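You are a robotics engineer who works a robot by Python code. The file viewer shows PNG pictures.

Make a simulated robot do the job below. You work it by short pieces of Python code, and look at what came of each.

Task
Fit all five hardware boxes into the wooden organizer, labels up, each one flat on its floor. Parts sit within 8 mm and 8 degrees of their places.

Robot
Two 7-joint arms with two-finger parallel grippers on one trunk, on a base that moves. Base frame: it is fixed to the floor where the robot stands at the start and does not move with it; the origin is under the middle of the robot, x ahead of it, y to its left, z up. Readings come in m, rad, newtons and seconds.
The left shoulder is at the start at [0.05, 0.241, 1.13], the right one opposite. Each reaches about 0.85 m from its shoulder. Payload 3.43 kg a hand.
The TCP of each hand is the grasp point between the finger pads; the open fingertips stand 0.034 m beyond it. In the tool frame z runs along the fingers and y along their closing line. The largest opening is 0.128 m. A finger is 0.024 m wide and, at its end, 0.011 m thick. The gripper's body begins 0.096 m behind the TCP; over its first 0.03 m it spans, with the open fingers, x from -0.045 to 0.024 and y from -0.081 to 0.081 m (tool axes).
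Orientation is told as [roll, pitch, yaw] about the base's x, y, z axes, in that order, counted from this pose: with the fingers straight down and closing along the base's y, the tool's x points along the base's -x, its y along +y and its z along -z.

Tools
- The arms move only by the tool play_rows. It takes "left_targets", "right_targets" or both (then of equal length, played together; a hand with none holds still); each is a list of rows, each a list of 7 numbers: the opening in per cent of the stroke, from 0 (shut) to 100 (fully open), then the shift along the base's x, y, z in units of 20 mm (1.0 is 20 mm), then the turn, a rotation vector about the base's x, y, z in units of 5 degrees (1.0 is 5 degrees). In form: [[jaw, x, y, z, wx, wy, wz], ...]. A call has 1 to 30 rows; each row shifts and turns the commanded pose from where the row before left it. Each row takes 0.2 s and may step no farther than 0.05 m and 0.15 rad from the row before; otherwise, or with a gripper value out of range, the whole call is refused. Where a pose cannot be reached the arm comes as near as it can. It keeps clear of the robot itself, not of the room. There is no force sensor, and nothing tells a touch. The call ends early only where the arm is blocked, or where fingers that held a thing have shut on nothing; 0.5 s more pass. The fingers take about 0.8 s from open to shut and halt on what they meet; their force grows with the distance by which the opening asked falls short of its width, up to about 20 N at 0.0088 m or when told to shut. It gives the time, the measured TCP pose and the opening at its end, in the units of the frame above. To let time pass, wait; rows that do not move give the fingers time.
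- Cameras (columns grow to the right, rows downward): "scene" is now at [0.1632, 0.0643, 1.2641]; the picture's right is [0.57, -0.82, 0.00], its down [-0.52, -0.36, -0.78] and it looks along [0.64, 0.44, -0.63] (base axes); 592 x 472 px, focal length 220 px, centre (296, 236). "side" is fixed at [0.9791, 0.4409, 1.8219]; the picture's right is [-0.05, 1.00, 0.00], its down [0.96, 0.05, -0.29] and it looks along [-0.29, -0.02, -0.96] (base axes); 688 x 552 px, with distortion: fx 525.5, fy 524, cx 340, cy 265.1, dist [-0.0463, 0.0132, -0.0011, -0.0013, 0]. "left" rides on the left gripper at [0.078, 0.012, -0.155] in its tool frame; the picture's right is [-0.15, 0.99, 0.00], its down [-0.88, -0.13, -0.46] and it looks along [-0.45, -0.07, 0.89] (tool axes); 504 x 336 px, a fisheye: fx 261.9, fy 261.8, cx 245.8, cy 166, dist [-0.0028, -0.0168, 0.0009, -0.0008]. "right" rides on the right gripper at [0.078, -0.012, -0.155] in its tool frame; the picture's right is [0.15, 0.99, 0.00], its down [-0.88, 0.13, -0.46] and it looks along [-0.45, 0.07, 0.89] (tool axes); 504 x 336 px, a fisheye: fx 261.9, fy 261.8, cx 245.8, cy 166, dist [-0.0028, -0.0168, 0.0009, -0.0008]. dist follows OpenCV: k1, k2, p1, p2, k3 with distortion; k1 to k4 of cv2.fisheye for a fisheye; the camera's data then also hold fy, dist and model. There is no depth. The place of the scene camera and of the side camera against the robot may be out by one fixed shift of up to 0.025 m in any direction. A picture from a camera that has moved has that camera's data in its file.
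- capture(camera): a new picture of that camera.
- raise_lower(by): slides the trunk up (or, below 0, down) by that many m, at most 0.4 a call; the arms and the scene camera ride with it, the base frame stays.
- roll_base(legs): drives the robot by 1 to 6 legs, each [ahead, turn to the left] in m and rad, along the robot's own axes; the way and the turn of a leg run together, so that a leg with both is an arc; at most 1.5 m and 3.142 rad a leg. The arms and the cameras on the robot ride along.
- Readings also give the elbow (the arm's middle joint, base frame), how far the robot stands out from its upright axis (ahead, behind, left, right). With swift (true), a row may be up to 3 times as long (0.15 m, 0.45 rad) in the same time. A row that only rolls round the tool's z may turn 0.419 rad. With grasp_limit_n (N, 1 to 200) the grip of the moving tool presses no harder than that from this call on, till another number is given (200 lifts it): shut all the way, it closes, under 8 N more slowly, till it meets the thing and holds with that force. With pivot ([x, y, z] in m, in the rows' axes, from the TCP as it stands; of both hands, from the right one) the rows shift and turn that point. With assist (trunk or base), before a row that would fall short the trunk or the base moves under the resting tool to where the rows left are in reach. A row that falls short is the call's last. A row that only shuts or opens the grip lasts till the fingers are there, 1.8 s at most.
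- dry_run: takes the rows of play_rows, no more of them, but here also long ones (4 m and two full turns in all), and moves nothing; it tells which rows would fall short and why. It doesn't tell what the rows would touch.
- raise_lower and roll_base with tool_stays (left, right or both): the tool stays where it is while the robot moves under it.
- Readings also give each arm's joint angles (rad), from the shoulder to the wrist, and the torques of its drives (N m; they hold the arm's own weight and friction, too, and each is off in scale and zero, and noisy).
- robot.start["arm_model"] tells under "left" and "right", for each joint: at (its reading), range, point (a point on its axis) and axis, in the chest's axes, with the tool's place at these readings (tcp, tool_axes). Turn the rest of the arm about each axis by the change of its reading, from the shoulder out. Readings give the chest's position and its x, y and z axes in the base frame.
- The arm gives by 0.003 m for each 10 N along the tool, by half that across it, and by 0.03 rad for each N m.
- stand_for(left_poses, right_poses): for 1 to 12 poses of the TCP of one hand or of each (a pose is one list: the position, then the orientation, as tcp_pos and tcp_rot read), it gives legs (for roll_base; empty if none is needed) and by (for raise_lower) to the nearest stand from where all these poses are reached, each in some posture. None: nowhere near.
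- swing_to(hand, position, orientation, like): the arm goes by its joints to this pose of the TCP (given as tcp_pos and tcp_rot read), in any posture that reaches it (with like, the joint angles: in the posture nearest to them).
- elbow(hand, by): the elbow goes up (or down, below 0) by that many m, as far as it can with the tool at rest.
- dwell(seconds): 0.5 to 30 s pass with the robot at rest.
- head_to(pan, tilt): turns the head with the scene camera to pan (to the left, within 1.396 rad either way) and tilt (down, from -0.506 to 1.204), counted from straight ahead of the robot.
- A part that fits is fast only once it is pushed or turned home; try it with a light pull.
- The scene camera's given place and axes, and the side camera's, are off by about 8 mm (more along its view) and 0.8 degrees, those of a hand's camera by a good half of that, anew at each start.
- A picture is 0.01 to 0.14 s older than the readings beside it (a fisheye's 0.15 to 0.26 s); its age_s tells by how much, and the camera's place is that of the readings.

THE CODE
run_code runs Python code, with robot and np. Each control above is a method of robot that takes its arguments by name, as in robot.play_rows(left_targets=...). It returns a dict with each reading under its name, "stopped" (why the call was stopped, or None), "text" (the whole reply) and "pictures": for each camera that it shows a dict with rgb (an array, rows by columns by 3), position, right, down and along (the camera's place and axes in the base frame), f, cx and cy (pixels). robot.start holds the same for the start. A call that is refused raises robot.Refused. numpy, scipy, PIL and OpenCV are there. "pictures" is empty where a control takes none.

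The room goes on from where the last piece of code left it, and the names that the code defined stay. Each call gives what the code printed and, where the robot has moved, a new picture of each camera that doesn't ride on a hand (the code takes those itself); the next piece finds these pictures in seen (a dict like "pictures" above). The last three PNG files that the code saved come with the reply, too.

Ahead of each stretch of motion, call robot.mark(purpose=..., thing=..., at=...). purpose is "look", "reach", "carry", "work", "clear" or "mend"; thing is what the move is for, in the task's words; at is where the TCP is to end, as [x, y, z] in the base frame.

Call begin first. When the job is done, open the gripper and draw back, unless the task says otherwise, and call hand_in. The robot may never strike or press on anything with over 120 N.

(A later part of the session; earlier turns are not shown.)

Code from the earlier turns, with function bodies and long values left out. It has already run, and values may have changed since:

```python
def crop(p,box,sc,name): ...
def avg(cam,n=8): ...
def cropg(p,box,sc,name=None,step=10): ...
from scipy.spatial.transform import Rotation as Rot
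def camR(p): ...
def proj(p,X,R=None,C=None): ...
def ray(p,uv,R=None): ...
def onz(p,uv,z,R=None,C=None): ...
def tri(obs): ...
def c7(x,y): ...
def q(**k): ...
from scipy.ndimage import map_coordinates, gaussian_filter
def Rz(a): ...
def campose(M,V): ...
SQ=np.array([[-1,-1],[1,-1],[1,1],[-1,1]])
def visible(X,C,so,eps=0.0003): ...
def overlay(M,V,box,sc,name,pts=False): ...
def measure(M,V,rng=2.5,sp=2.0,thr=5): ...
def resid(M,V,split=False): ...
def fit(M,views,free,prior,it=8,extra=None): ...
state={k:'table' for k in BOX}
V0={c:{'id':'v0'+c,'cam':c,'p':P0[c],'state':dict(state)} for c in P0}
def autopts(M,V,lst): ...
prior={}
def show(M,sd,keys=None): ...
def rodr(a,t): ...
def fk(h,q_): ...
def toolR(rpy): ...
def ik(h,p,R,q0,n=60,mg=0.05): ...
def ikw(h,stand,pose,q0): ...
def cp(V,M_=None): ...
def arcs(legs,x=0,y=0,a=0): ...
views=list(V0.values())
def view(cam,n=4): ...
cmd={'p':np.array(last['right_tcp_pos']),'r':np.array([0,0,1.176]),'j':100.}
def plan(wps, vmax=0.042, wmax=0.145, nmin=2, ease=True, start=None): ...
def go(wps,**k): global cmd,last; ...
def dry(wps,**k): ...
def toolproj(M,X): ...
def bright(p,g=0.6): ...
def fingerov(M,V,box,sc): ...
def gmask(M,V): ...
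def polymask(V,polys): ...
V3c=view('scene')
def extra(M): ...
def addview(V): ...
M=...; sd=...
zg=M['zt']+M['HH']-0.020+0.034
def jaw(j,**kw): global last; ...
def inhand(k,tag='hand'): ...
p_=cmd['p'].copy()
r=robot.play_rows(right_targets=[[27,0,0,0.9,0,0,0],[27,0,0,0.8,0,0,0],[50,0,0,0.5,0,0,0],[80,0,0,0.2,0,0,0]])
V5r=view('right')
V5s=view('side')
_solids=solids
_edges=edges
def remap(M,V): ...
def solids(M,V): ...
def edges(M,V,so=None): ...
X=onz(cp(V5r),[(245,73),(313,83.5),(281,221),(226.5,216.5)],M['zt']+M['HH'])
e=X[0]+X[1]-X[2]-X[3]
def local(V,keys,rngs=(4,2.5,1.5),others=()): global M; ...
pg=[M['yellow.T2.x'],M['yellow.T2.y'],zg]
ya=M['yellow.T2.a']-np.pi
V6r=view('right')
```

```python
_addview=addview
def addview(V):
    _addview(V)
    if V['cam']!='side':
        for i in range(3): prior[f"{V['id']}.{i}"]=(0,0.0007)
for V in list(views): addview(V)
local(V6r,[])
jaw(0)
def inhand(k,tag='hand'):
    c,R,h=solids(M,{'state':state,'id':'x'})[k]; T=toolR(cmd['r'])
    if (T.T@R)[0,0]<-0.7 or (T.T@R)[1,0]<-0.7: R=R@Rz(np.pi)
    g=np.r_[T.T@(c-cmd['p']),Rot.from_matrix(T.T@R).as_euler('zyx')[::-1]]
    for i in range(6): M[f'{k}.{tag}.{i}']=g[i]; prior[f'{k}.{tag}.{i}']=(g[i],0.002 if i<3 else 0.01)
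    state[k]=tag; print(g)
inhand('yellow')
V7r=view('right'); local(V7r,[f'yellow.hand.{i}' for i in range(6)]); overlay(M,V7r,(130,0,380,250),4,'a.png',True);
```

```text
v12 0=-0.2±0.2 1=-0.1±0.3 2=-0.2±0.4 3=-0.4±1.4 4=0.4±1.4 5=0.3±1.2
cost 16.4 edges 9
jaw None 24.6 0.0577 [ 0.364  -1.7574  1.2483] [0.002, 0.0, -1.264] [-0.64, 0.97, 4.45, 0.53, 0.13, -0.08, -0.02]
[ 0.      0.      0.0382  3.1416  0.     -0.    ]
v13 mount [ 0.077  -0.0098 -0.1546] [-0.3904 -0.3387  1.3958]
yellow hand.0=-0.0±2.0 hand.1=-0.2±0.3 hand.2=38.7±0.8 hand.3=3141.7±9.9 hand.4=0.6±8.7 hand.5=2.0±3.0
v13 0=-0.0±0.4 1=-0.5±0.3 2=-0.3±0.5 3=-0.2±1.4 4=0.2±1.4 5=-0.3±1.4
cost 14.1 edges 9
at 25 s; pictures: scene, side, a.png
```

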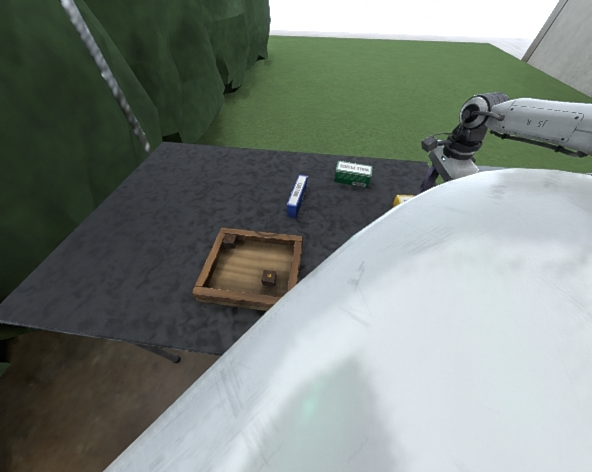

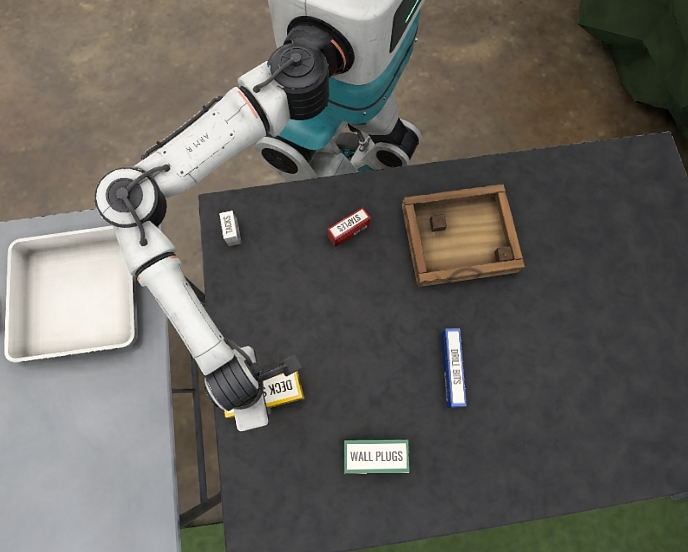

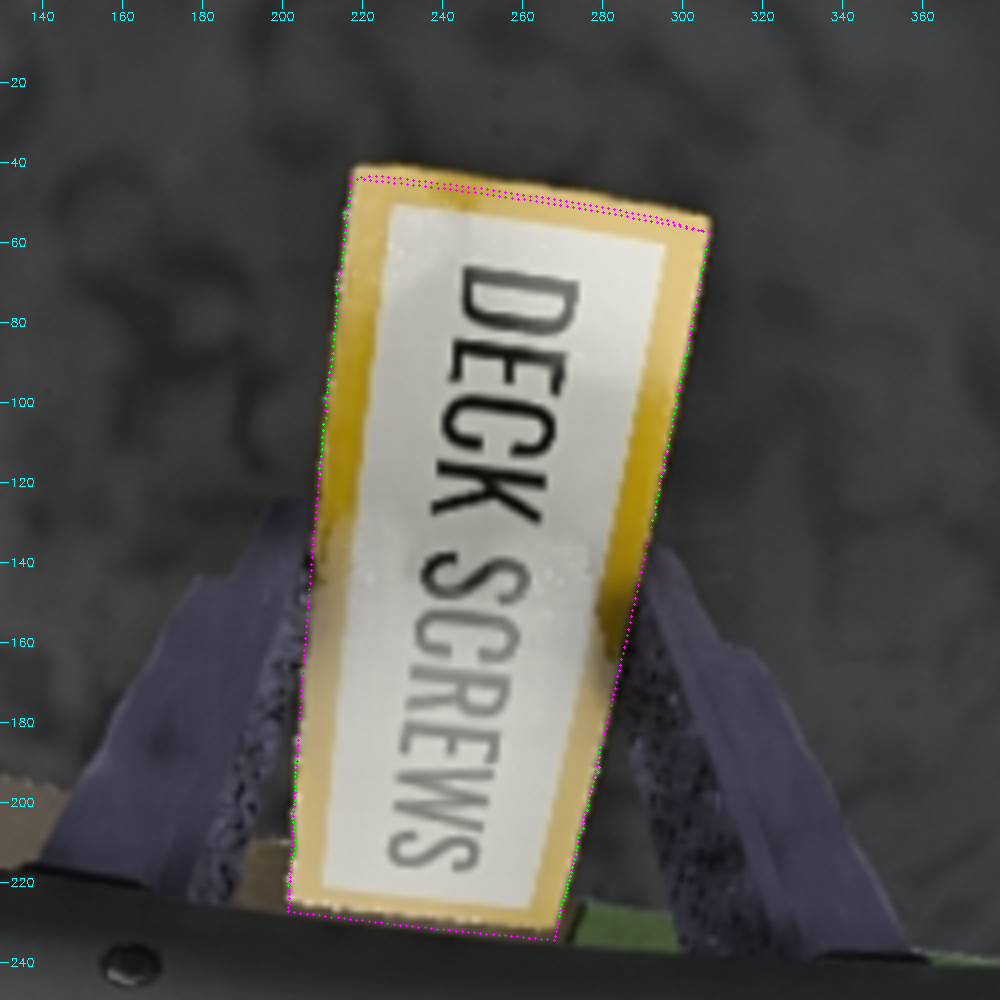

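```python
from scipy.spatial import cKDTree
FN=np.array([[0,-1,0],[1,0,0],[0,1,0],[-1,0,0]])
def issil(k,so,C):
    if k[0] not in so: return False
    c,R,h=so[k[0]]; d=(C-c)@R
    f=lambda n: (d@n)>(h@abs(np.array(n)))
    a=f(FN[k[2]]); b=f({'t':[0,0,1],'b':[0,0,-1],'v':FN[k[2]-1]}[k[1]])
    return a!=b
def measure(M,V,rng=2.5,sp=2.0,thr=4):
    p=V['p']; R,C=campose(M,V); so=solids(M,V); im=p.get('f32',p['rgb'].astype(float)); H,W=im.shape[:2]
    E=edges(M,V,so); smp={}
    for k,(a,b) in E.items():
        ln=np.linalg.norm(np.diff(proj(p,[a,b],R,C),axis=0)); n=int(min(ln,600)/0.7)+2
        s_=np.linspace(0,1,n); X=a+s_[:,None]*(b-a); ok=visible(X,C,so,0.0001)&(((X-C)@R)[:,2]>0.01)
        uv=proj(p,X,R,C); t=np.gradient(uv,axis=0); t/=np.linalg.norm(t,axis=1,keepdims=True)+1e-12
        ok&=(uv[:,0]>4)&(uv[:,0]<W-5)&(uv[:,1]>4)&(uv[:,1]<H-5)
        if ok.any(): smp[k]=(s_[ok],uv[ok],t[ok],ln)
    meas={}
    for k,(s_,uv,t,ln) in smp.items():
        if k[0] in V.get('skip',()) or k[:2] in V.get('skip',()) or k in V.get('skip',()): continue
        st=max(1,int(sp/0.7)); s_,uv,t=s_[::st],uv[::st],t[::st]; sil=issil(k,so,C) and k[0] in('yellow','white') and V['cam']=='right'
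        oth=np.vstack([v[1] for kk,v in smp.items() if kk!=k and not(sil and kk[0]==k[0])]+[[[-99,-99]]]); ok=(cKDTree(oth).query(uv)[0]>2.6)&(s_*ln>2.6)&((1-s_)*ln>2.6)
        if 'mask' in V: ok&=V['mask'][np.round(uv[:,1]).astype(int),np.round(uv[:,0]).astype(int)]==0
        s_,uv,t=s_[ok],uv[ok],t[ok]
        if len(s_)==0: continue
        nn=np.c_[-t[:,1],t[:,0]]; d=np.arange(-rng-1,rng+1.01,0.125); prof=0
        for w in(-1,-.5,0,.5,1):
            Q=uv[:,None,:]+d[None,:,None]*nn[:,None,:]+w*t[:,None,:]
            prof=prof+np.stack([map_coordinates(im[...,c],[Q[...,1],Q[...,0]],order=1,mode='nearest') for c in range(3)],-1)/5
        prof=gaussian_filter(prof,(0,3,0),mode='nearest')
        g=np.linalg.norm(prof[:,8:]-prof[:,:-8],axis=2); dd=d[4:-4]
        pk=np.zeros_like(g,bool); pk[:,1:-1]=(g[:,1:-1]>=g[:,2:])&(g[:,1:-1]>g[:,:-2])
        sc=np.where(pk&(abs(dd)<=rng)&(g>thr),np.sqrt(g)*np.exp(-dd**2/(2*(0.6*rng)**2)),0); j=sc.argmax(1); ok=sc.max(1)>0
        if ok.sum()>=2: meas[k]=(s_[ok],(uv+dd[j][:,None]*nn)[ok],nn[ok])
    V['meas']=meas
local(V7r,[f'yellow.hand.{i}' for i in range(6)])
SLOT={'yellow':(0.015,0.015),'blue':(0.060,-0.015),'green':(-0.045,0.030),'white':(-0.060,-0.060),'red':(0.0,-0.075)}
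def slotpose(k,yaw,dz,tag=None):
    Mo,_=remap(M,{'state':state}); tag=tag or state[k]
    c=np.array([Mo['o.x'],Mo['o.y'],M['zt']+M['o.f']+M[k+'.H']/2+dz])+Rz(Mo['o.a'])@[*SLOT[k],0]
    return c-toolR([0,0,yaw])@[M[f'{k}.{tag}.{i}'] for i in range(3)]
yo=M['o.a']-np.pi/2; ph=slotpose('yellow',yo,0.033); print(ph)
robot.mark(purpose='carry',thing='deck screws box',at=slotpose('yellow',yo,0).tolist())
p0=cmd['p'].copy()
go([([p0[0],p0[1],0.915],ya,0),([0.80,0.50,0.92],(ya+yo)/2,0),([ph[0],ph[1],0.915],yo,0),(ph,yo,0)],vmax=0.04)
```

```text
yellow hand.0=2.4±0.2 hand.1=-0.2±0.3 hand.2=38.8±0.8 hand.3=3141.6±9.9 hand.4=0.0±7.0 hand.5=2.0±2.9
v13 0=-0.0±0.4 1=-0.5±0.3 2=-0.3±0.5 3=-0.2±1.4 4=0.2±1.4 5=-0.3±1.4
cost 16.2 edges 11
[0.6066 0.685  0.8743]
17 rows; stopped: None | t 28.5 pos [0.6056, 0.6829, 0.8734] rot [0.004, 0.003, -1.374] w 0.0577
  err [-1.0347 -2.0938 -0.8921] [ 0.0037 -0.0033 -0.0012] q [1.478, 0.941, -1.522, 2.026, -1.635, 1.573, 0.492] tau [9.78, 1.47, 5.68, 0.86, 0.2, 0.1, -0.03] chest [0.242, 0.3948, 1.1299]
at 29 s; pictures: scene, side
```

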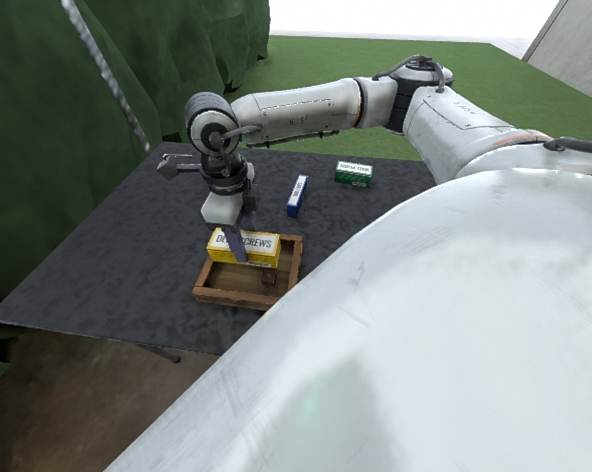

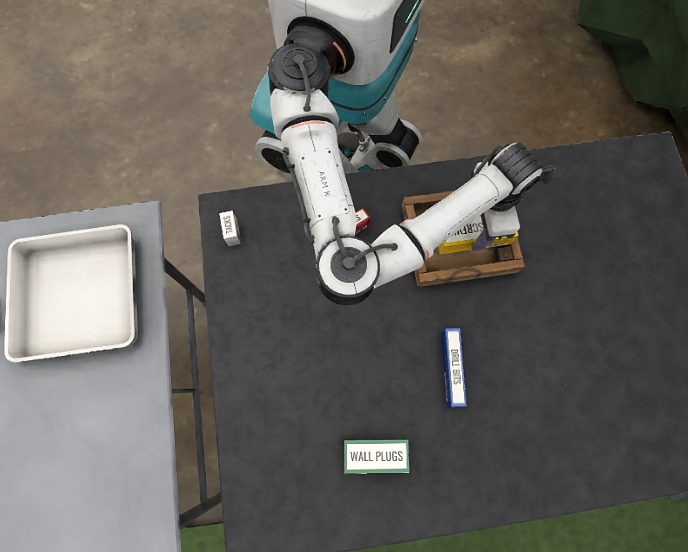

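```python
V8r=view('right'); V8c=view('scene'); V8s=view('side')
overlay(M,V8r,(70,0,400,250),4,'a.png'); overlay(M,V8c,(170,190,320,320),7,'b.png'); overlay(M,V8s,(380,165,550,305),6,'c.png');
```

```text
v14 mount [ 0.0779 -0.0114 -0.1568] [-0.3898 -0.3377  1.3968]
Traceback (most recent call last):
  File "code23", line 3, in <module>
    overlay(M,V8r,(70,0,400,250),4,'a.png'); overlay(M,V8c,(170,190,320,320),7,'b.png'); overlay(M,V8s,(380,165,550,305),6,'c.png');
                                             ~~~~~~~^^^^^^^^^^^^^^^^^^^^^^^^^^^^^^^^^^^
  File "code6", line 65, in overlay
    c=cropg(V['p'],box,sc,None,20); R,C=campose(M,V); so=solids(M,V)
                                                         ~~~~~~^^^^^
  File "code19", line 13, in solids
    def solids(M,V): return _solids(*remap(M,V))
                            ~~~~~~~^^^^^^^^^^^^^
  File "code6", line 31, in solids
    T=V['R'].copy(); t=V['tcp'].copy()
      ~^^^^^
KeyError: 'R'
at 29 s; pictures: a.png
```

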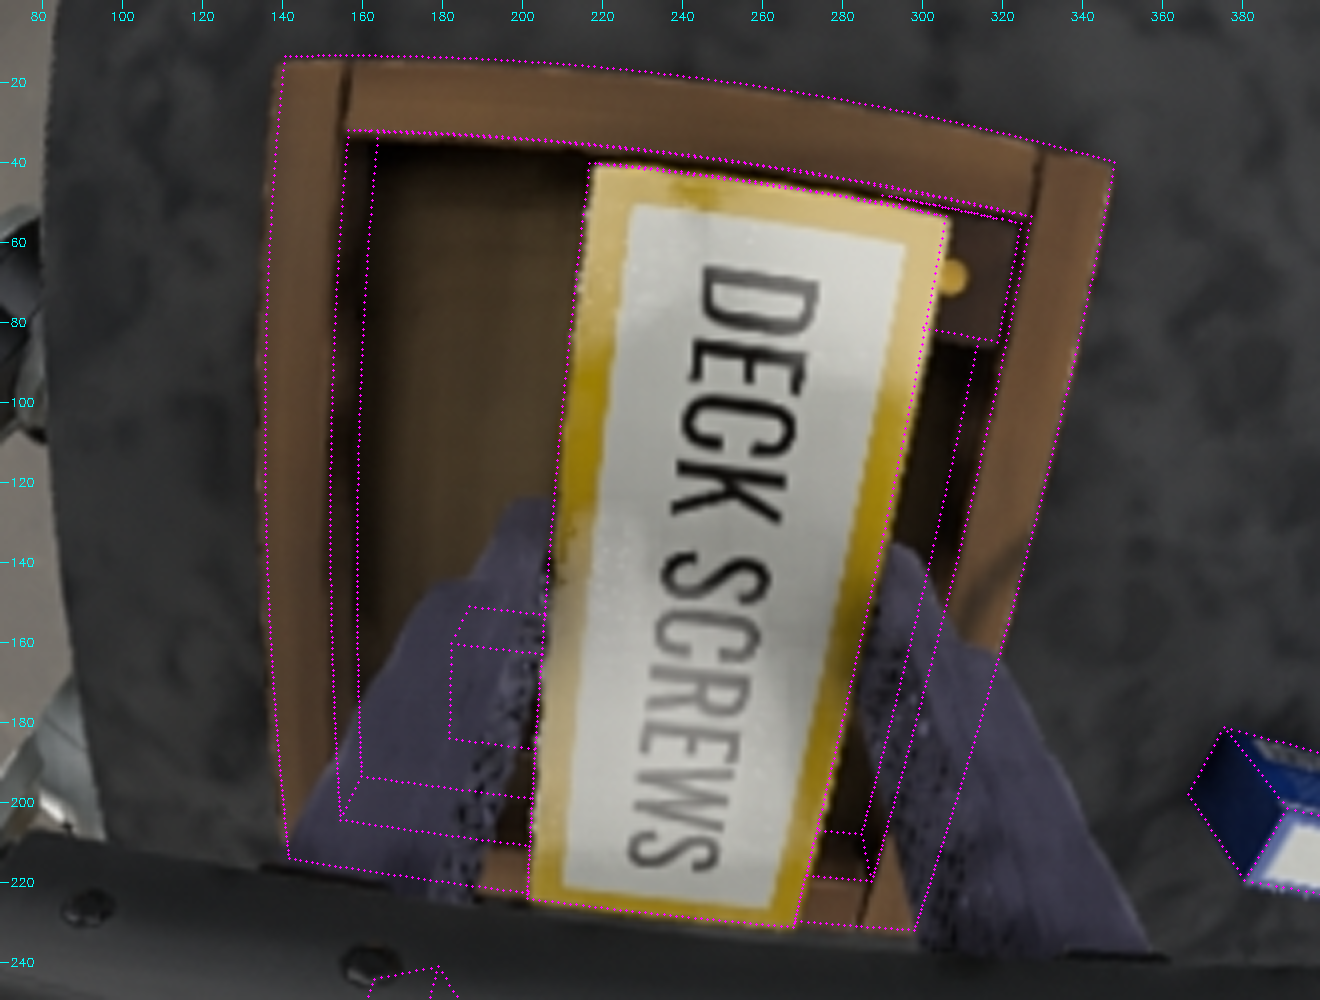

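```python
def rel(V,k):
    Mo,_=remap(M,V); c,R,h=solids(M,V)[k]; Ro=Rz(Mo['o.a']); o=np.array([Mo['o.x'],Mo['o.y'],M['zt']+M['o.f']])
    up=1 if R[2,2]>0 else -1
    B=(c+(np.c_[SQ,-up*np.ones(4)]*h)@R.T-o)@Ro; d=B.mean(0)-[*SLOT[k],0]
    x=Ro.T@R[:,0]; da=(np.arctan2(x[1],x[0])+np.pi/4)%(np.pi/2)-np.pi/4
    print(k,'offset v,u,z mm',np.round(d*1000,2),'dyaw',round(da,4),'tilt',np.round(Ro.T@R[:,2]*up,4)); print(np.round(B*1000,1).tolist())
    return Ro@d,da
def glob(rng=1.5,n=2):
    global M,sd
    for _ in range(n):
        for V in views: measure(M,V,rng=rng)
        M,sd,c_=fit(M,views,list(M),prior,it=3,extra=extra)
    print('cost',c_)
local(V8r,[f'yellow.hand.{i}' for i in range(6)],others=[V7r]); rel(V8r,'yellow')
glob(); show(M,sd); d,da=rel(V8r,'yellow')
overlay(M,V8r,(70,0,400,250),4,'a.png',True);
def other(V,Vr,box,sc,name):
    V=dict(V); e=np.array([M[f"{Vr['id']}.{i}"] for i in range(6)])
    V['p']=cp(dict(V,id=V3c['id']) if V['cam']=='scene' else V); V['R']=Rot.from_rotvec(e[3:]).as_matrix()@Vr['R']; V['tcp']=Vr['tcp']+e[:3]; V['id']='none'; V['state']=Vr['state']
    overlay({**M,**{f"{V['cam']}.{i}":0 for i in range(6)}},V,box,sc,name)
other(V8c,V8r,(170,190,320,320),7,'b.png'); other(V8s,V8r,(380,165,550,305),6,'c.png')
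```

```text
yellow hand.0=2.4±0.2 hand.1=-0.2±0.2 hand.2=39.0±0.6 hand.3=3141.8±9.9 hand.4=-1.5±6.4 hand.5=2.1±2.2
v14 0=0.9±0.2 1=0.9±0.2 2=-0.4±0.3 3=-0.6±1.4 4=-2.3±1.0 5=-1.3±0.8
cost 82.0 edges 25
yellow offset v,u,z mm [ 0.36 -1.01 32.13] dyaw -0.0011 tilt [-0.0064 -0.0034  1.    ]
[[44.3, -60.0, 32.1], [44.5, 87.9, 32.6], [-13.6, 88.0, 32.2], [-13.8, -59.9, 31.7]]
cost 466.7587120880869
zt zt=758.6±0.9
white x=605.2±0.5 y=182.3±0.4 a=280.3±6.0 L=58.1±0.3 W=28.0±0.2 H=48.9±0.3
red x=589.6±0.4 y=432.3±0.4 a=2207.8±5.4 L=87.7±0.3 W=27.8±0.3 H=48.4±0.4
yellow x=911.2±0.5 y=299.4±0.5 a=1877.2±3.6 L=147.9±0.4 W=58.0±0.2 H=49.1±0.4 T2.x=940.4±0.4 T2.y=282.5±0.5 T2.a=1878.7±2.7 hand.0=2.7±0.4 hand.1=-0.2±0.3 hand.2=38.1±1.1 hand.3=3141.5±9.9 hand.4=-0.7±6.4 hand.5=3.0±2.4
green x=1044.1±0.6 y=505.3±0.6 a=1629.8±3.4 L=117.8±0.4 W=57.6±0.2 H=48.7±0.3
blue x=872.3±0.6 y=651.1±0.5 a=77.0±3.2 L=148.0±0.5 W=27.7±0.3 H=48.5±0.4
o x=593.9±0.4 y=669.4±0.4 a=198.4±1.6 V=151.5±0.3 U=181.7±0.3 t=17.4±0.1 h=43.4±0.4 f=20.9±0.4 p=28.2±0.3 ph=43.6±0.5
p1 v=-30.1±0.2 u=-45.3±0.3
p2 v=59.8±0.3 u=74.9±0.3
side 0=3.2±3.1 1=3.7±4.1 2=-2.6±1.3 3=-4.3±3.7 4=-8.1±2.8 5=2.1±1.1
scene 0=4.9±1.5 1=-3.6±1.5 2=0.1±1.2 3=2.5±2.1 4=7.0±2.2 5=-7.4±1.7
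left 0=3.5±1.5 1=-3.2±1.9 2=-1.3±1.2 3=-2.3±3.8 4=0.0±2.2 5=-1.4±1.6
right 0=-0.2±0.3 1=0.7±0.4 2=-1.8±0.9 3=-3.7±1.4 4=-0.1±1.1 5=7.7±1.0
fw fw=0.5±0.3
cell cell=30.0±0.1
gap gap=2.2±0.3
HH HH=48.7±0.3
v0scene 0=-0.1±0.6 1=-0.4±0.6 2=-0.2±0.6 3=-0.9±1.3 4=0.5±1.2 5=-0.4±1.2
v0left 0=-0.1±0.7 1=-0.2±0.7 2=0.2±0.7 3=-1.0±1.3 4=-0.0±1.4 5=-0.1±1.4
v0right 0=0.1±0.6 1=0.2±0.6 2=-0.1±0.6 3=-0.9±1.1 4=-0.2±1.3 5=0.4±1.1
v1 0=-0.6±0.5 1=-0.5±0.6 2=-0.0±0.6 3=-0.5±1.4 4=-0.2±1.2 5=-1.3±1.2
v2 0=-0.3±0.7 1=0.2±0.7 2=-0.2±0.7 3=0.5±1.5 4=0.7±1.3 5=0.2±1.4
v4 0=0.8±0.4 1=-0.4±0.4 2=-0.5±0.4 3=1.5±1.2 4=1.1±1.3 5=0.5±1.0
v6 0=-0.5±0.4 1=0.8±0.4 2=1.2±0.4 3=0.1±1.4 4=0.9±1.2 5=0.3±0.8
v8 0=0.2±0.6 1=0.3±0.6 2=0.2±0.6 3=0.7±1.3 4=-0.8±1.2 5=0.3±1.2
v10 0=0.1±0.4 1=-1.2±0.4 2=-0.2±0.4 3=-0.8±1.3 4=0.4±1.3 5=-0.2±0.9
v12 0=-0.2±0.4 1=0.6±0.4 2=-0.1±0.5 3=0.0±1.4 4=0.3±1.4 5=0.1±1.1
v13 0=-0.1±0.5 1=0.1±0.4 2=0.1±0.6 3=0.1±1.4 4=0.1±1.5 5=-0.0±1.4
v14 0=0.6±0.4 1=0.5±0.5 2=-0.3±0.4 3=-0.4±1.4 4=-1.7±1.2 5=-0.3±1.0
yellow offset v,u,z mm [ 0.36 -0.84 31.74] dyaw 0.0004 tilt [-0.0061 -0.0029  1.    ]
[[44.4, -59.8, 31.7], [44.3, 88.1, 32.1], [-13.7, 88.1, 31.8], [-13.6, -59.8, 31.3]]
at 29 s; pictures: a.png, b.png, c.png
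```

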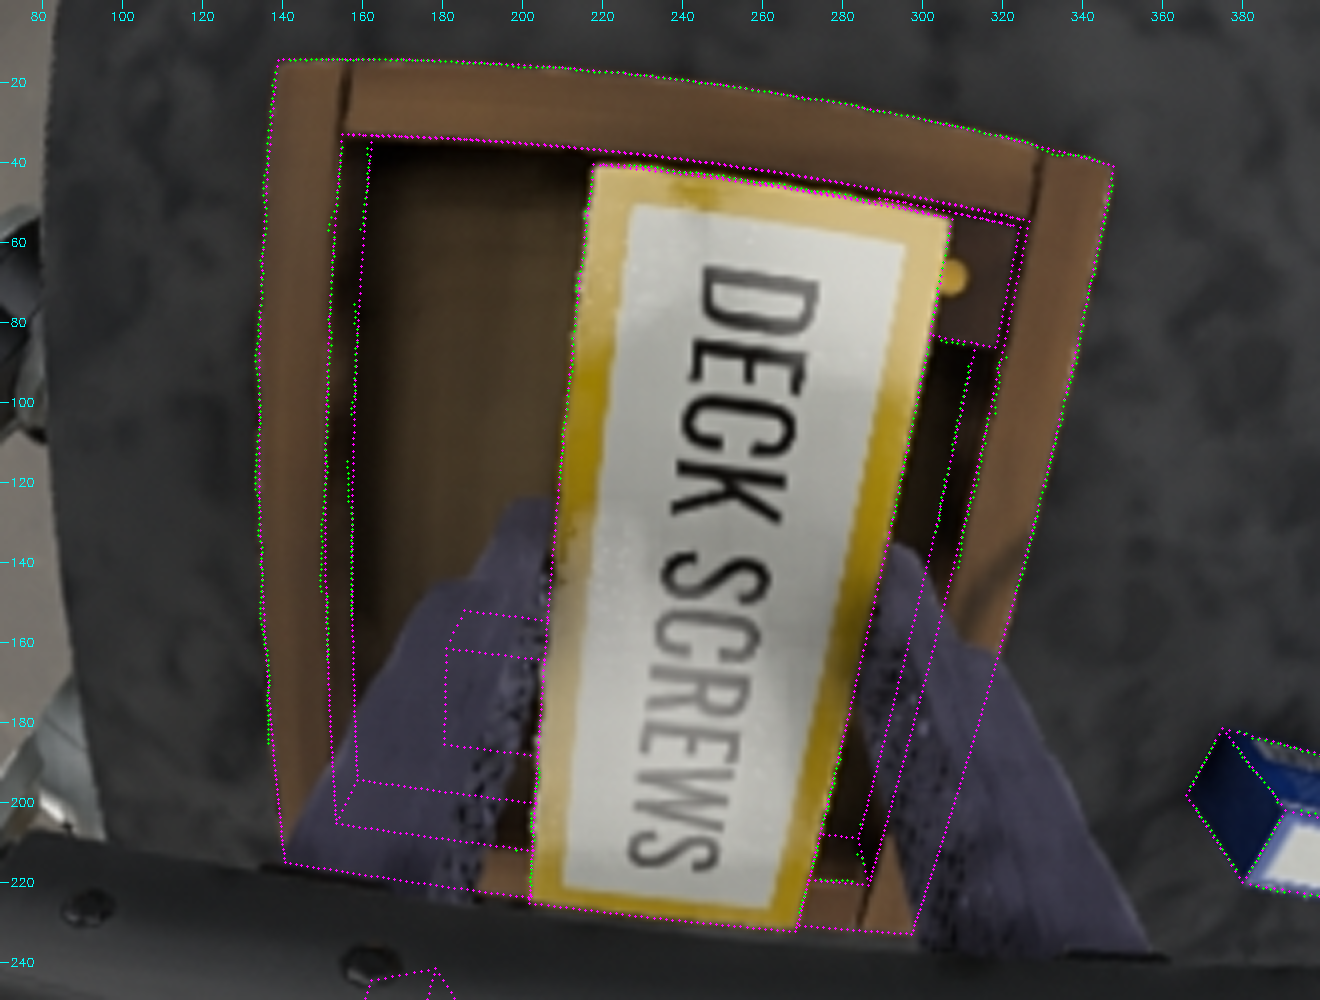

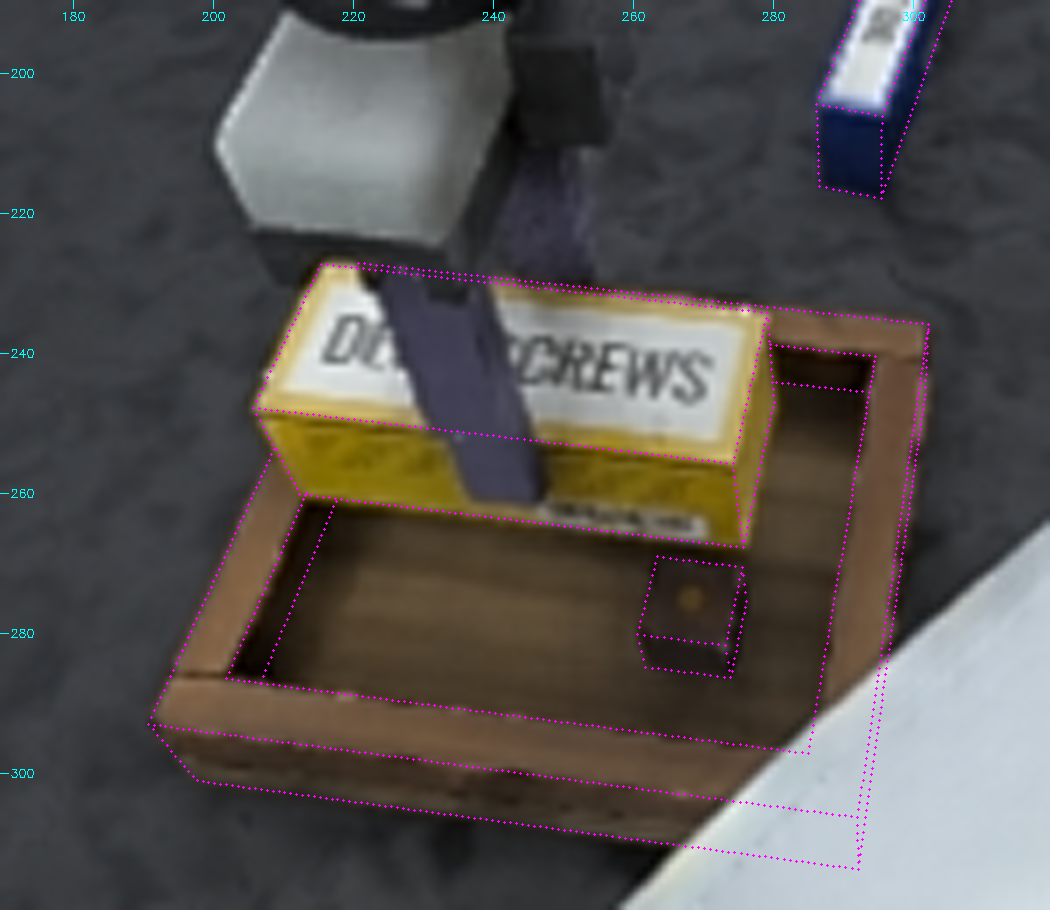

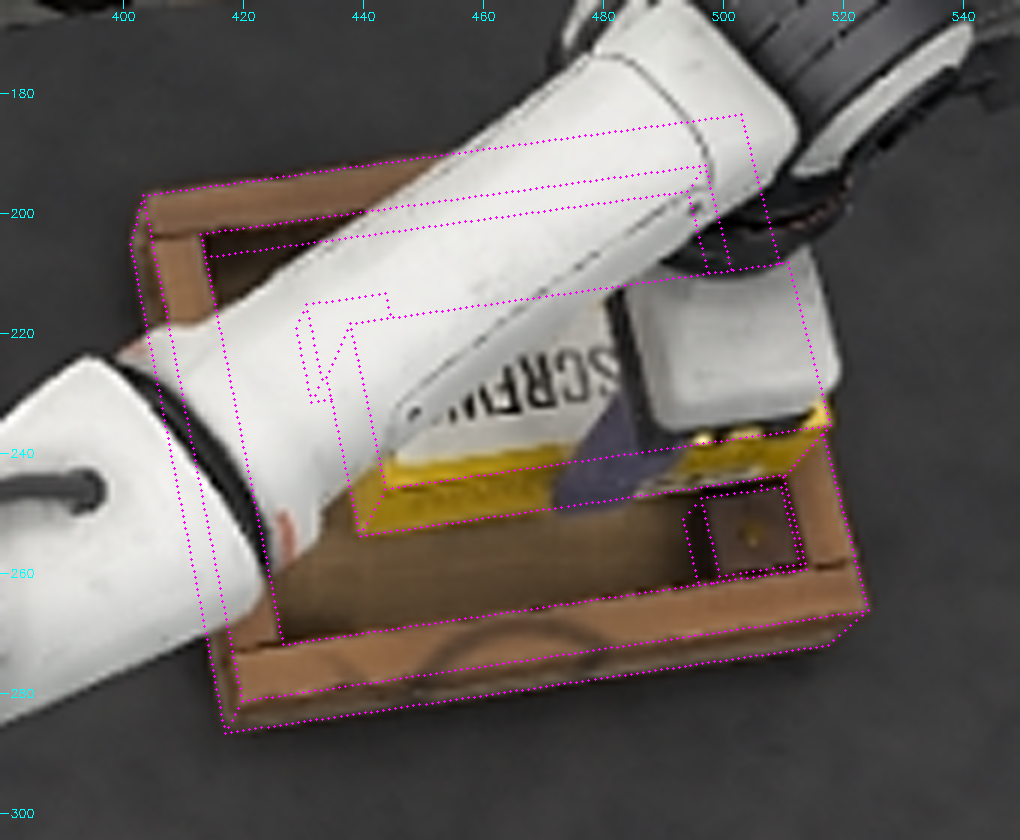

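```python
pt=cmd['p']-d
go([(pt+[0,0,0.017],yo,0)],vmax=0.01)
V9r=view('right'); local(V9r,[]); d,da=rel(V9r,'yellow')
if abs(d[2]-0.017)<0.002 and np.hypot(d[0],d[1])<0.002:
    pt=cmd['p']-d*[0.7,0.7,1]
    go([(pt+[0,0,-0.0007],yo,0)],vmax=0.009)
    V10r=view('right'); local(V10r,[]); d,da=rel(V10r,'yellow'); overlay(M,V10r,(70,0,400,250),4,'a.png',True)
else: overlay(M,V9r,(70,0,400,250),4,'a.png',True)
```

```text
3 rows; stopped: None | t 29.6 pos [0.6052, 0.6849, 0.8586] rot [0.004, 0.003, -1.374] w 0.0577
  err [-0.915  -0.8436 -0.9518] [ 0.0037 -0.0033 -0.0012] q [1.45, 0.932, -1.536, 2.012, -1.667, 1.546, 0.489] tau [9.61, 0.43, 5.57, 0.48, 0.18, -0.12, -0.02] chest [0.242, 0.3948, 1.1299]
v17 mount [ 0.0779 -0.0103 -0.156 ] [-0.3925 -0.34    1.3967]
v17 0=0.8±0.2 1=-0.0±0.2 2=-0.1±0.2 3=-0.4±1.4 4=-2.1±1.0 5=-0.2±0.7
cost 49.2 edges 26
yellow offset v,u,z mm [ 1.03  0.25 16.86] dyaw 0.0004 tilt [-0.0068 -0.0013  1.    ]
[[45.0, -58.7, 17.0], [45.0, 89.2, 17.2], [-13.0, 89.2, 16.8], [-12.9, -58.7, 16.6]]
4 rows; stopped: None | t 30.5 pos [0.6056, 0.6854, 0.8422] rot [0.004, 0.001, -1.373] w 0.0577
  err [ 0.1539 -0.0285  0.2093] [ 0.0018 -0.0037 -0.0002] q [1.417, 0.929, -1.552, 2.005, -1.702, 1.517, 0.487] tau [8.47, 0.83, 4.93, 0.96, 0.22, -0.19, -0.07] chest [0.2419, 0.3948, 1.13]
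v18 mount [ 0.0775 -0.0119 -0.1561] [-0.3911 -0.3359  1.3964]
v18 0=0.9±0.1 1=0.5±0.2 2=0.8±0.2 3=0.1±1.4 4=-2.3±0.9 5=-1.2±0.7
cost 51.9 edges 24
yellow offset v,u,z mm [1.15 1.31 1.23] dyaw 0.001 tilt [-0.0077 -0.0015  1.    ]
[[45.2, -57.6, 1.3], [45.1, 90.3, 1.6], [-12.9, 90.2, 1.1], [-12.8, -57.6, 0.9]]
at 31 s; pictures: scene, side, a.png
```

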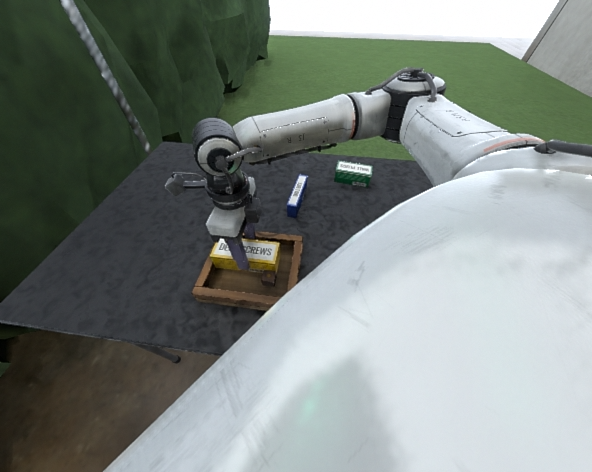

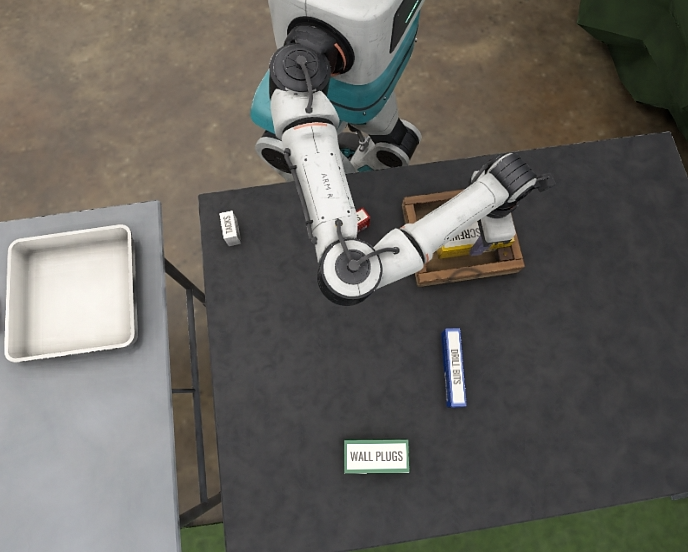

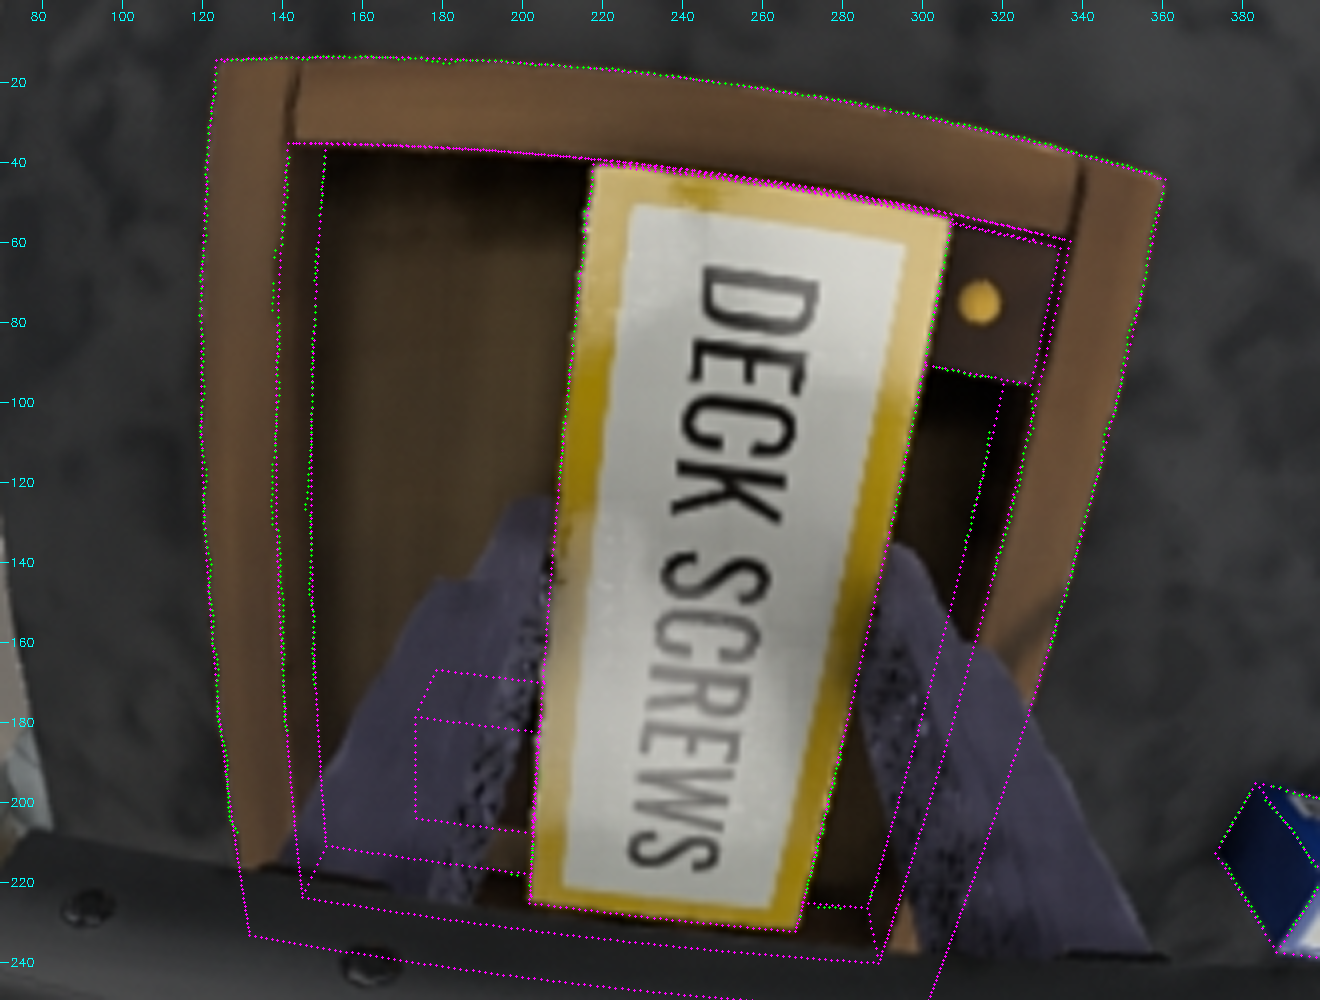

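```python
go([(cmd['p']+Rz(M['o.a'])@[-0.0014,-0.0005,0.0005],yo,0)],nmin=1)
robot.mark(purpose='clear',thing='deck screws box',at=(cmd['p']+[0,0,0.05]).tolist())
jaw(57)
def putin(k,V,tag='in'):
    Mo,_=remap(M,V); c,R,h=solids(M,V)[k]; Ro=Rz(Mo['o.a']); x=Ro.T@R[:,0]; e=Ro.T@(c-[Mo['o.x'],Mo['o.y'],0])
    M[f'{k}.{tag}.v'],M[f'{k}.{tag}.u'],M[f'{k}.{tag}.a']=e[0],e[1],np.arctan2(x[1],x[0]); state[k]=tag
    for a in 'vua': prior[f'{k}.{tag}.{a}']=(M[f'{k}.{tag}.{a}'],0.03 if a=='a' else 0.003)
putin('yellow',V10r)
V11r=view('right'); local(V11r,['yellow.in.'+a for a in 'vua']); overlay(M,V11r,(70,0,400,250),4,'a.png',True);
```

```text
1 rows; stopped: None | t 31.2 pos [0.6041, 0.6856, 0.8432] rot [0.004, 0.003, -1.374] w 0.0577
  err [-0.0722  0.9376  0.7093] [ 0.0037 -0.0033 -0.0012] q [1.417, 0.929, -1.552, 2.009, -1.702, 1.517, 0.492] tau [8.77, 0.77, 4.92, 1.46, 0.28, -0.07, -0.01] chest [0.242, 0.3947, 1.1299]
jaw None 31.9 0.0729 [-0.2722  1.3376  0.5093] [0.004, 0.003, -1.374] [7.81, 1.85, 4.28, 1.05, 0.11, 0.0, -0.03]
v19 mount [ 0.0753 -0.0112 -0.1545] [-0.3882 -0.3373  1.3952]
yellow in.v=14.2±0.2 in.u=16.3±3.0 in.a=1570.5±3.7
v19 0=-0.5±0.1 1=0.1±0.2 2=-0.5±0.2 3=-0.5±1.4 4=-1.4±0.9 5=0.3±0.6
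cost 57.2 edges 26
at 32 s; pictures: scene, side, a.png
```

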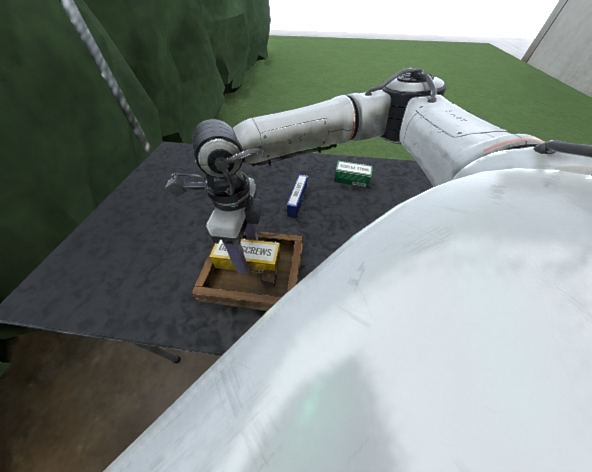

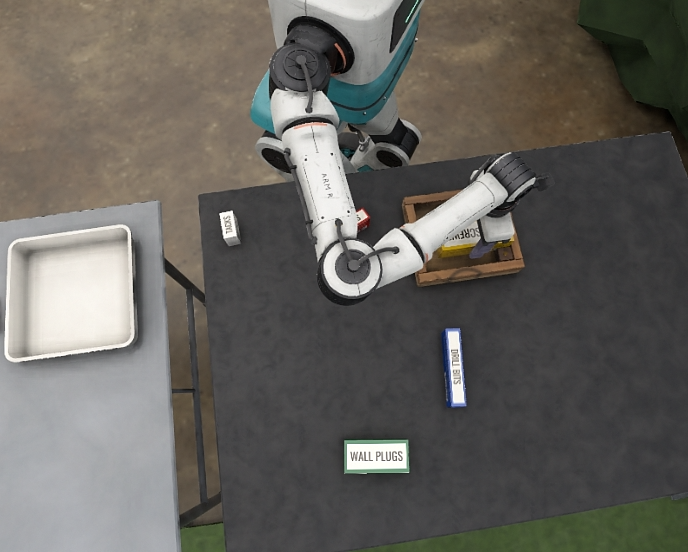

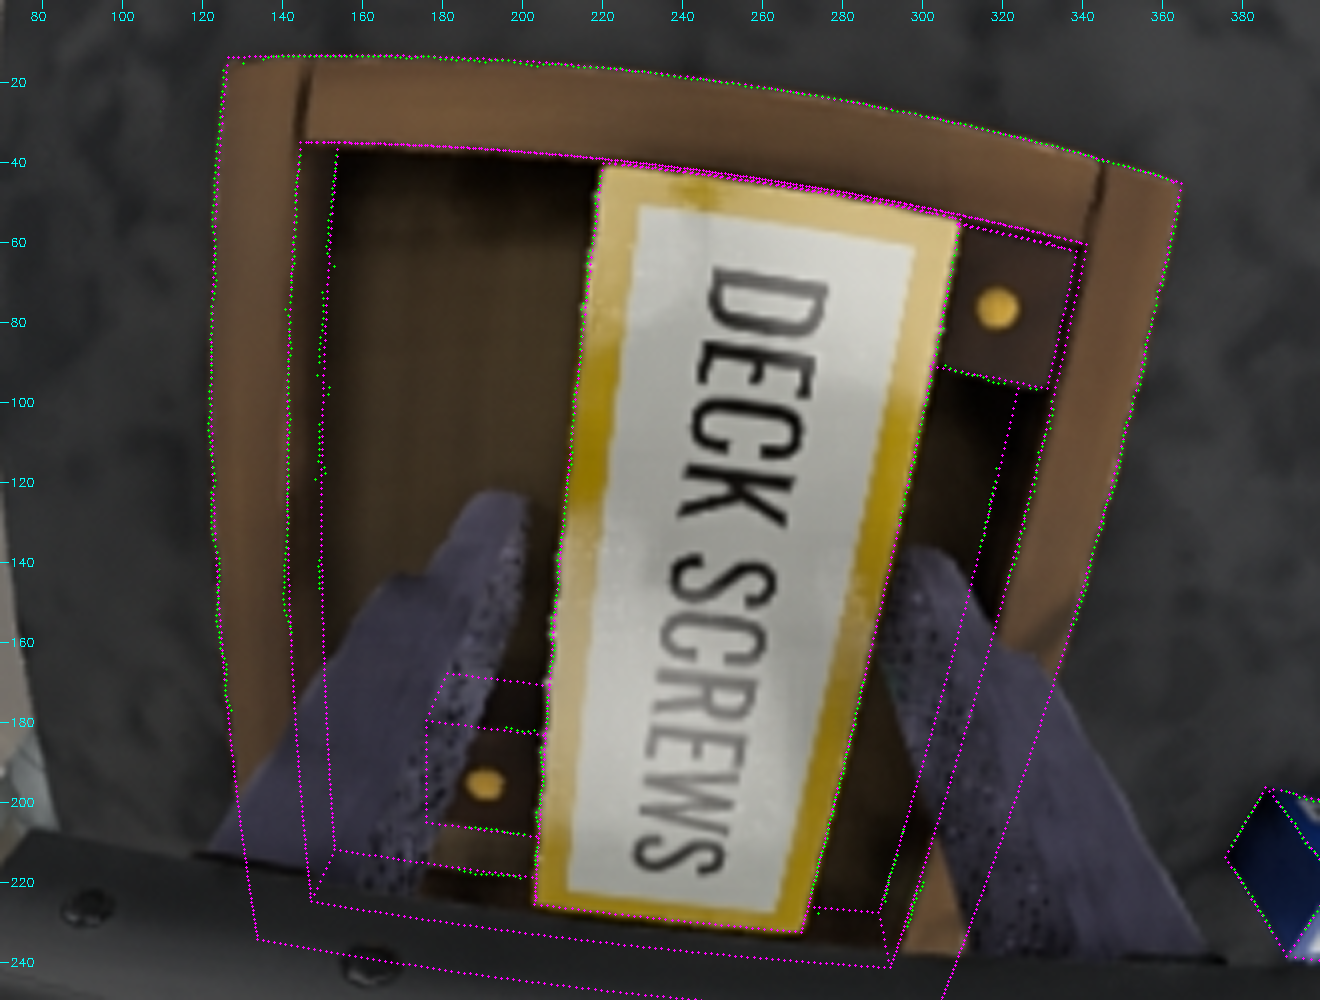

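```python
zg=M['zt']+M['HH']-0.0215+0.034
ya=M['blue.a']; pg=np.array([M['blue.x'],M['blue.y'],zg])+Rz(ya)@[0.0595,0,0]
robot.mark(purpose='reach',thing='drill bits box',at=pg.tolist())
p0=cmd['p'].copy()
go([([p0[0],p0[1],0.875],yo,57),([p0[0]+0.02,p0[1],0.915],yo+0.05,60),([pg[0]-0.01,pg[1],0.91],ya,75),([pg[0],pg[1],0.858],ya,75)])
V12r=view('right'); local(V12r,['blue.'+a for a in 'xya'],others=[V0['side'],V3c,V8r]); overlay(M,V12r,(0,0,504,336),2,'a.png',True);
```

```text
14 rows; stopped: None | t 35.2 pos [0.9313, 0.6558, 0.8576] rot [0.002, 0.001, 0.073] w 0.0957
  err [-0.3728  0.1414 -0.4   ] [ 0.0019  0.0011 -0.004 ] q [1.454, 1.1, -1.51, 1.072, -1.593, 1.506, -2.068] tau [8.47, 2.6, 3.96, 0.48, 0.13, 0.2, 0.02] chest [0.2408, 0.3941, 1.1311]
v20 mount [ 0.0776 -0.0121 -0.1556] [-0.3881 -0.3334  1.3948]
blue x=872.5±0.2 y=651.2±0.2 a=78.1±2.9
v20 0=-0.0±0.3 1=-1.5±0.3 2=-0.0±0.4 3=-0.9±1.4 4=-0.3±1.4 5=1.3±1.1
cost 173.7 edges 6
at 35 s; pictures: scene, side, a.png
```

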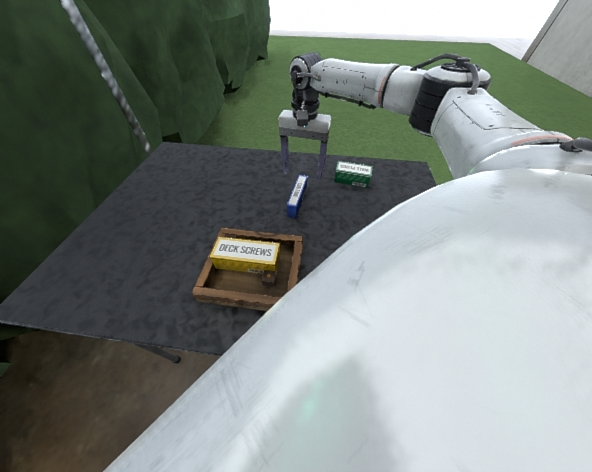

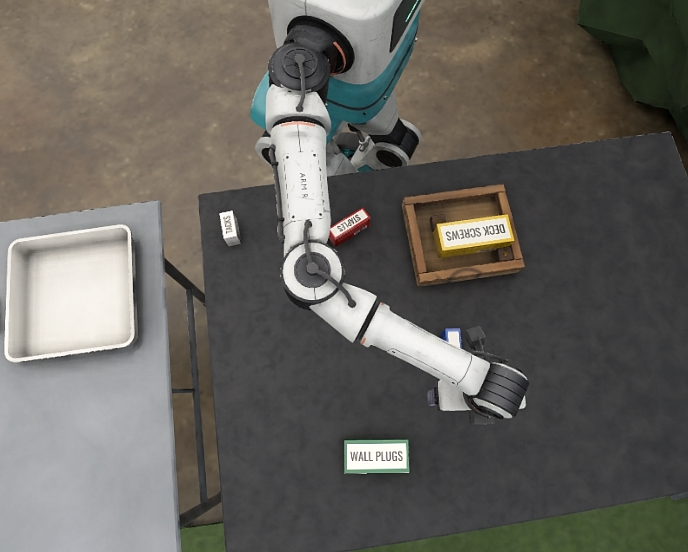

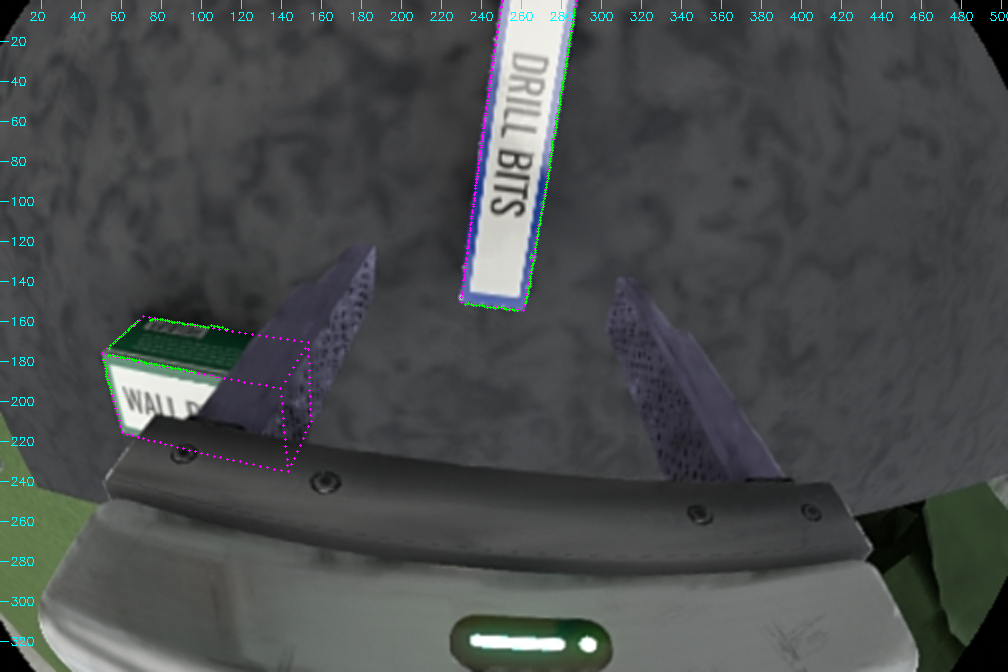

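```python
def handerr(V):
    e=np.array([M[f"{V['id']}.{i}"] for i in range(6)]); R=Rot.from_rotvec(e[3:]).as_matrix()@V['R']
    dp=V['tcp']+e[:3]-cmd['p']; dr=Rot.from_matrix(R@toolR(cmd['r']).T).as_rotvec(); print('hand err',np.round(dp*1000,1),dr); return dp,dr
dp,dr=handerr(V12r)
ya=M['blue.a']; pg=np.array([M['blue.x'],M['blue.y'],zg])+Rz(ya)@[0.0595,0,0]
go([(pg-0.6*dp,ya,65)],vmax=0.018)
V13r=view('right'); local(V13r,[]); dp,dr=handerr(V13r)
nb=sum(len(m[0]) for k,m in V13r['meas'].items() if k[0]=='blue'); print(nb)
overlay(M,V13r,(130,0,380,250),3,'a.png',True)
uv=np.round(toolproj(M,np.array([[0.0,0,0.0125],[0.003,0.006,0.0125],[0.003,-0.006,0.0125]]))).astype(int); px=V13r['p']['rgb'][uv[:,1],uv[:,0]]; print(px)
if np.linalg.norm(dp)<0.003 and px.min()>130:
    jaw(0); inhand('blue'); V14r=view('right'); local(V14r,[f'blue.hand.{i}' for i in range(6)]); overlay(M,V14r,(130,0,380,250),4,'b.png',True)
```

```text
hand err [-0.5 -1.3 -0.5] [ 0.0016  0.0028 -0.002 ]
4 rows; stopped: None | t 36.3 pos [0.932, 0.6568, 0.8207] rot [0.0, 0.001, 0.073] w 0.085
  err [-0.1456  0.203   0.5629] [-0.0001  0.001  -0.0051] q [1.379, 1.075, -1.517, 1.037, -1.588, 1.424, -2.082] tau [8.62, 3.52, 3.86, 0.61, 0.13, 0.0, 0.06] chest [0.2408, 0.3941, 1.131]
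v21 mount [ 0.078  -0.0124 -0.1549] [-0.3901 -0.3333  1.3976]
v21 0=0.2±0.3 1=-1.0±0.1 2=-0.1±0.4 3=-0.9±1.3 4=-0.4±1.4 5=1.3±1.0
cost 16.1 edges 7
hand err [-0.2 -0.7  0.1] [ 0.0008  0.0022 -0.0043]
258
[[201 202 196]
 [204 205 199]
 [200 201 194]]
jaw None 37.5 0.0277 [-0.0456  0.003   0.4629] [0.0, 0.001, 0.073] [9.15, 2.5, 3.76, 0.08, 0.19, 0.18, -0.02]
[ 0.0599 -0.0007  0.0373  3.1416  0.     -0.    ]
v22 mount [ 0.078  -0.0123 -0.1549] [-0.3898 -0.3338  1.3978]
blue hand.0=60.3±0.7 hand.1=-0.4±0.3 hand.2=35.4±1.2 hand.3=3141.3±9.8 hand.4=0.2±9.8 hand.5=0.5±4.9
v22 0=0.5±0.4 1=-0.6±0.3 2=0.2±0.5 3=-0.0±1.4 4=-0.2±1.5 5=-0.3±1.3
cost 15.9 edges 9
at 38 s; pictures: scene, side, a.png, b.png
```

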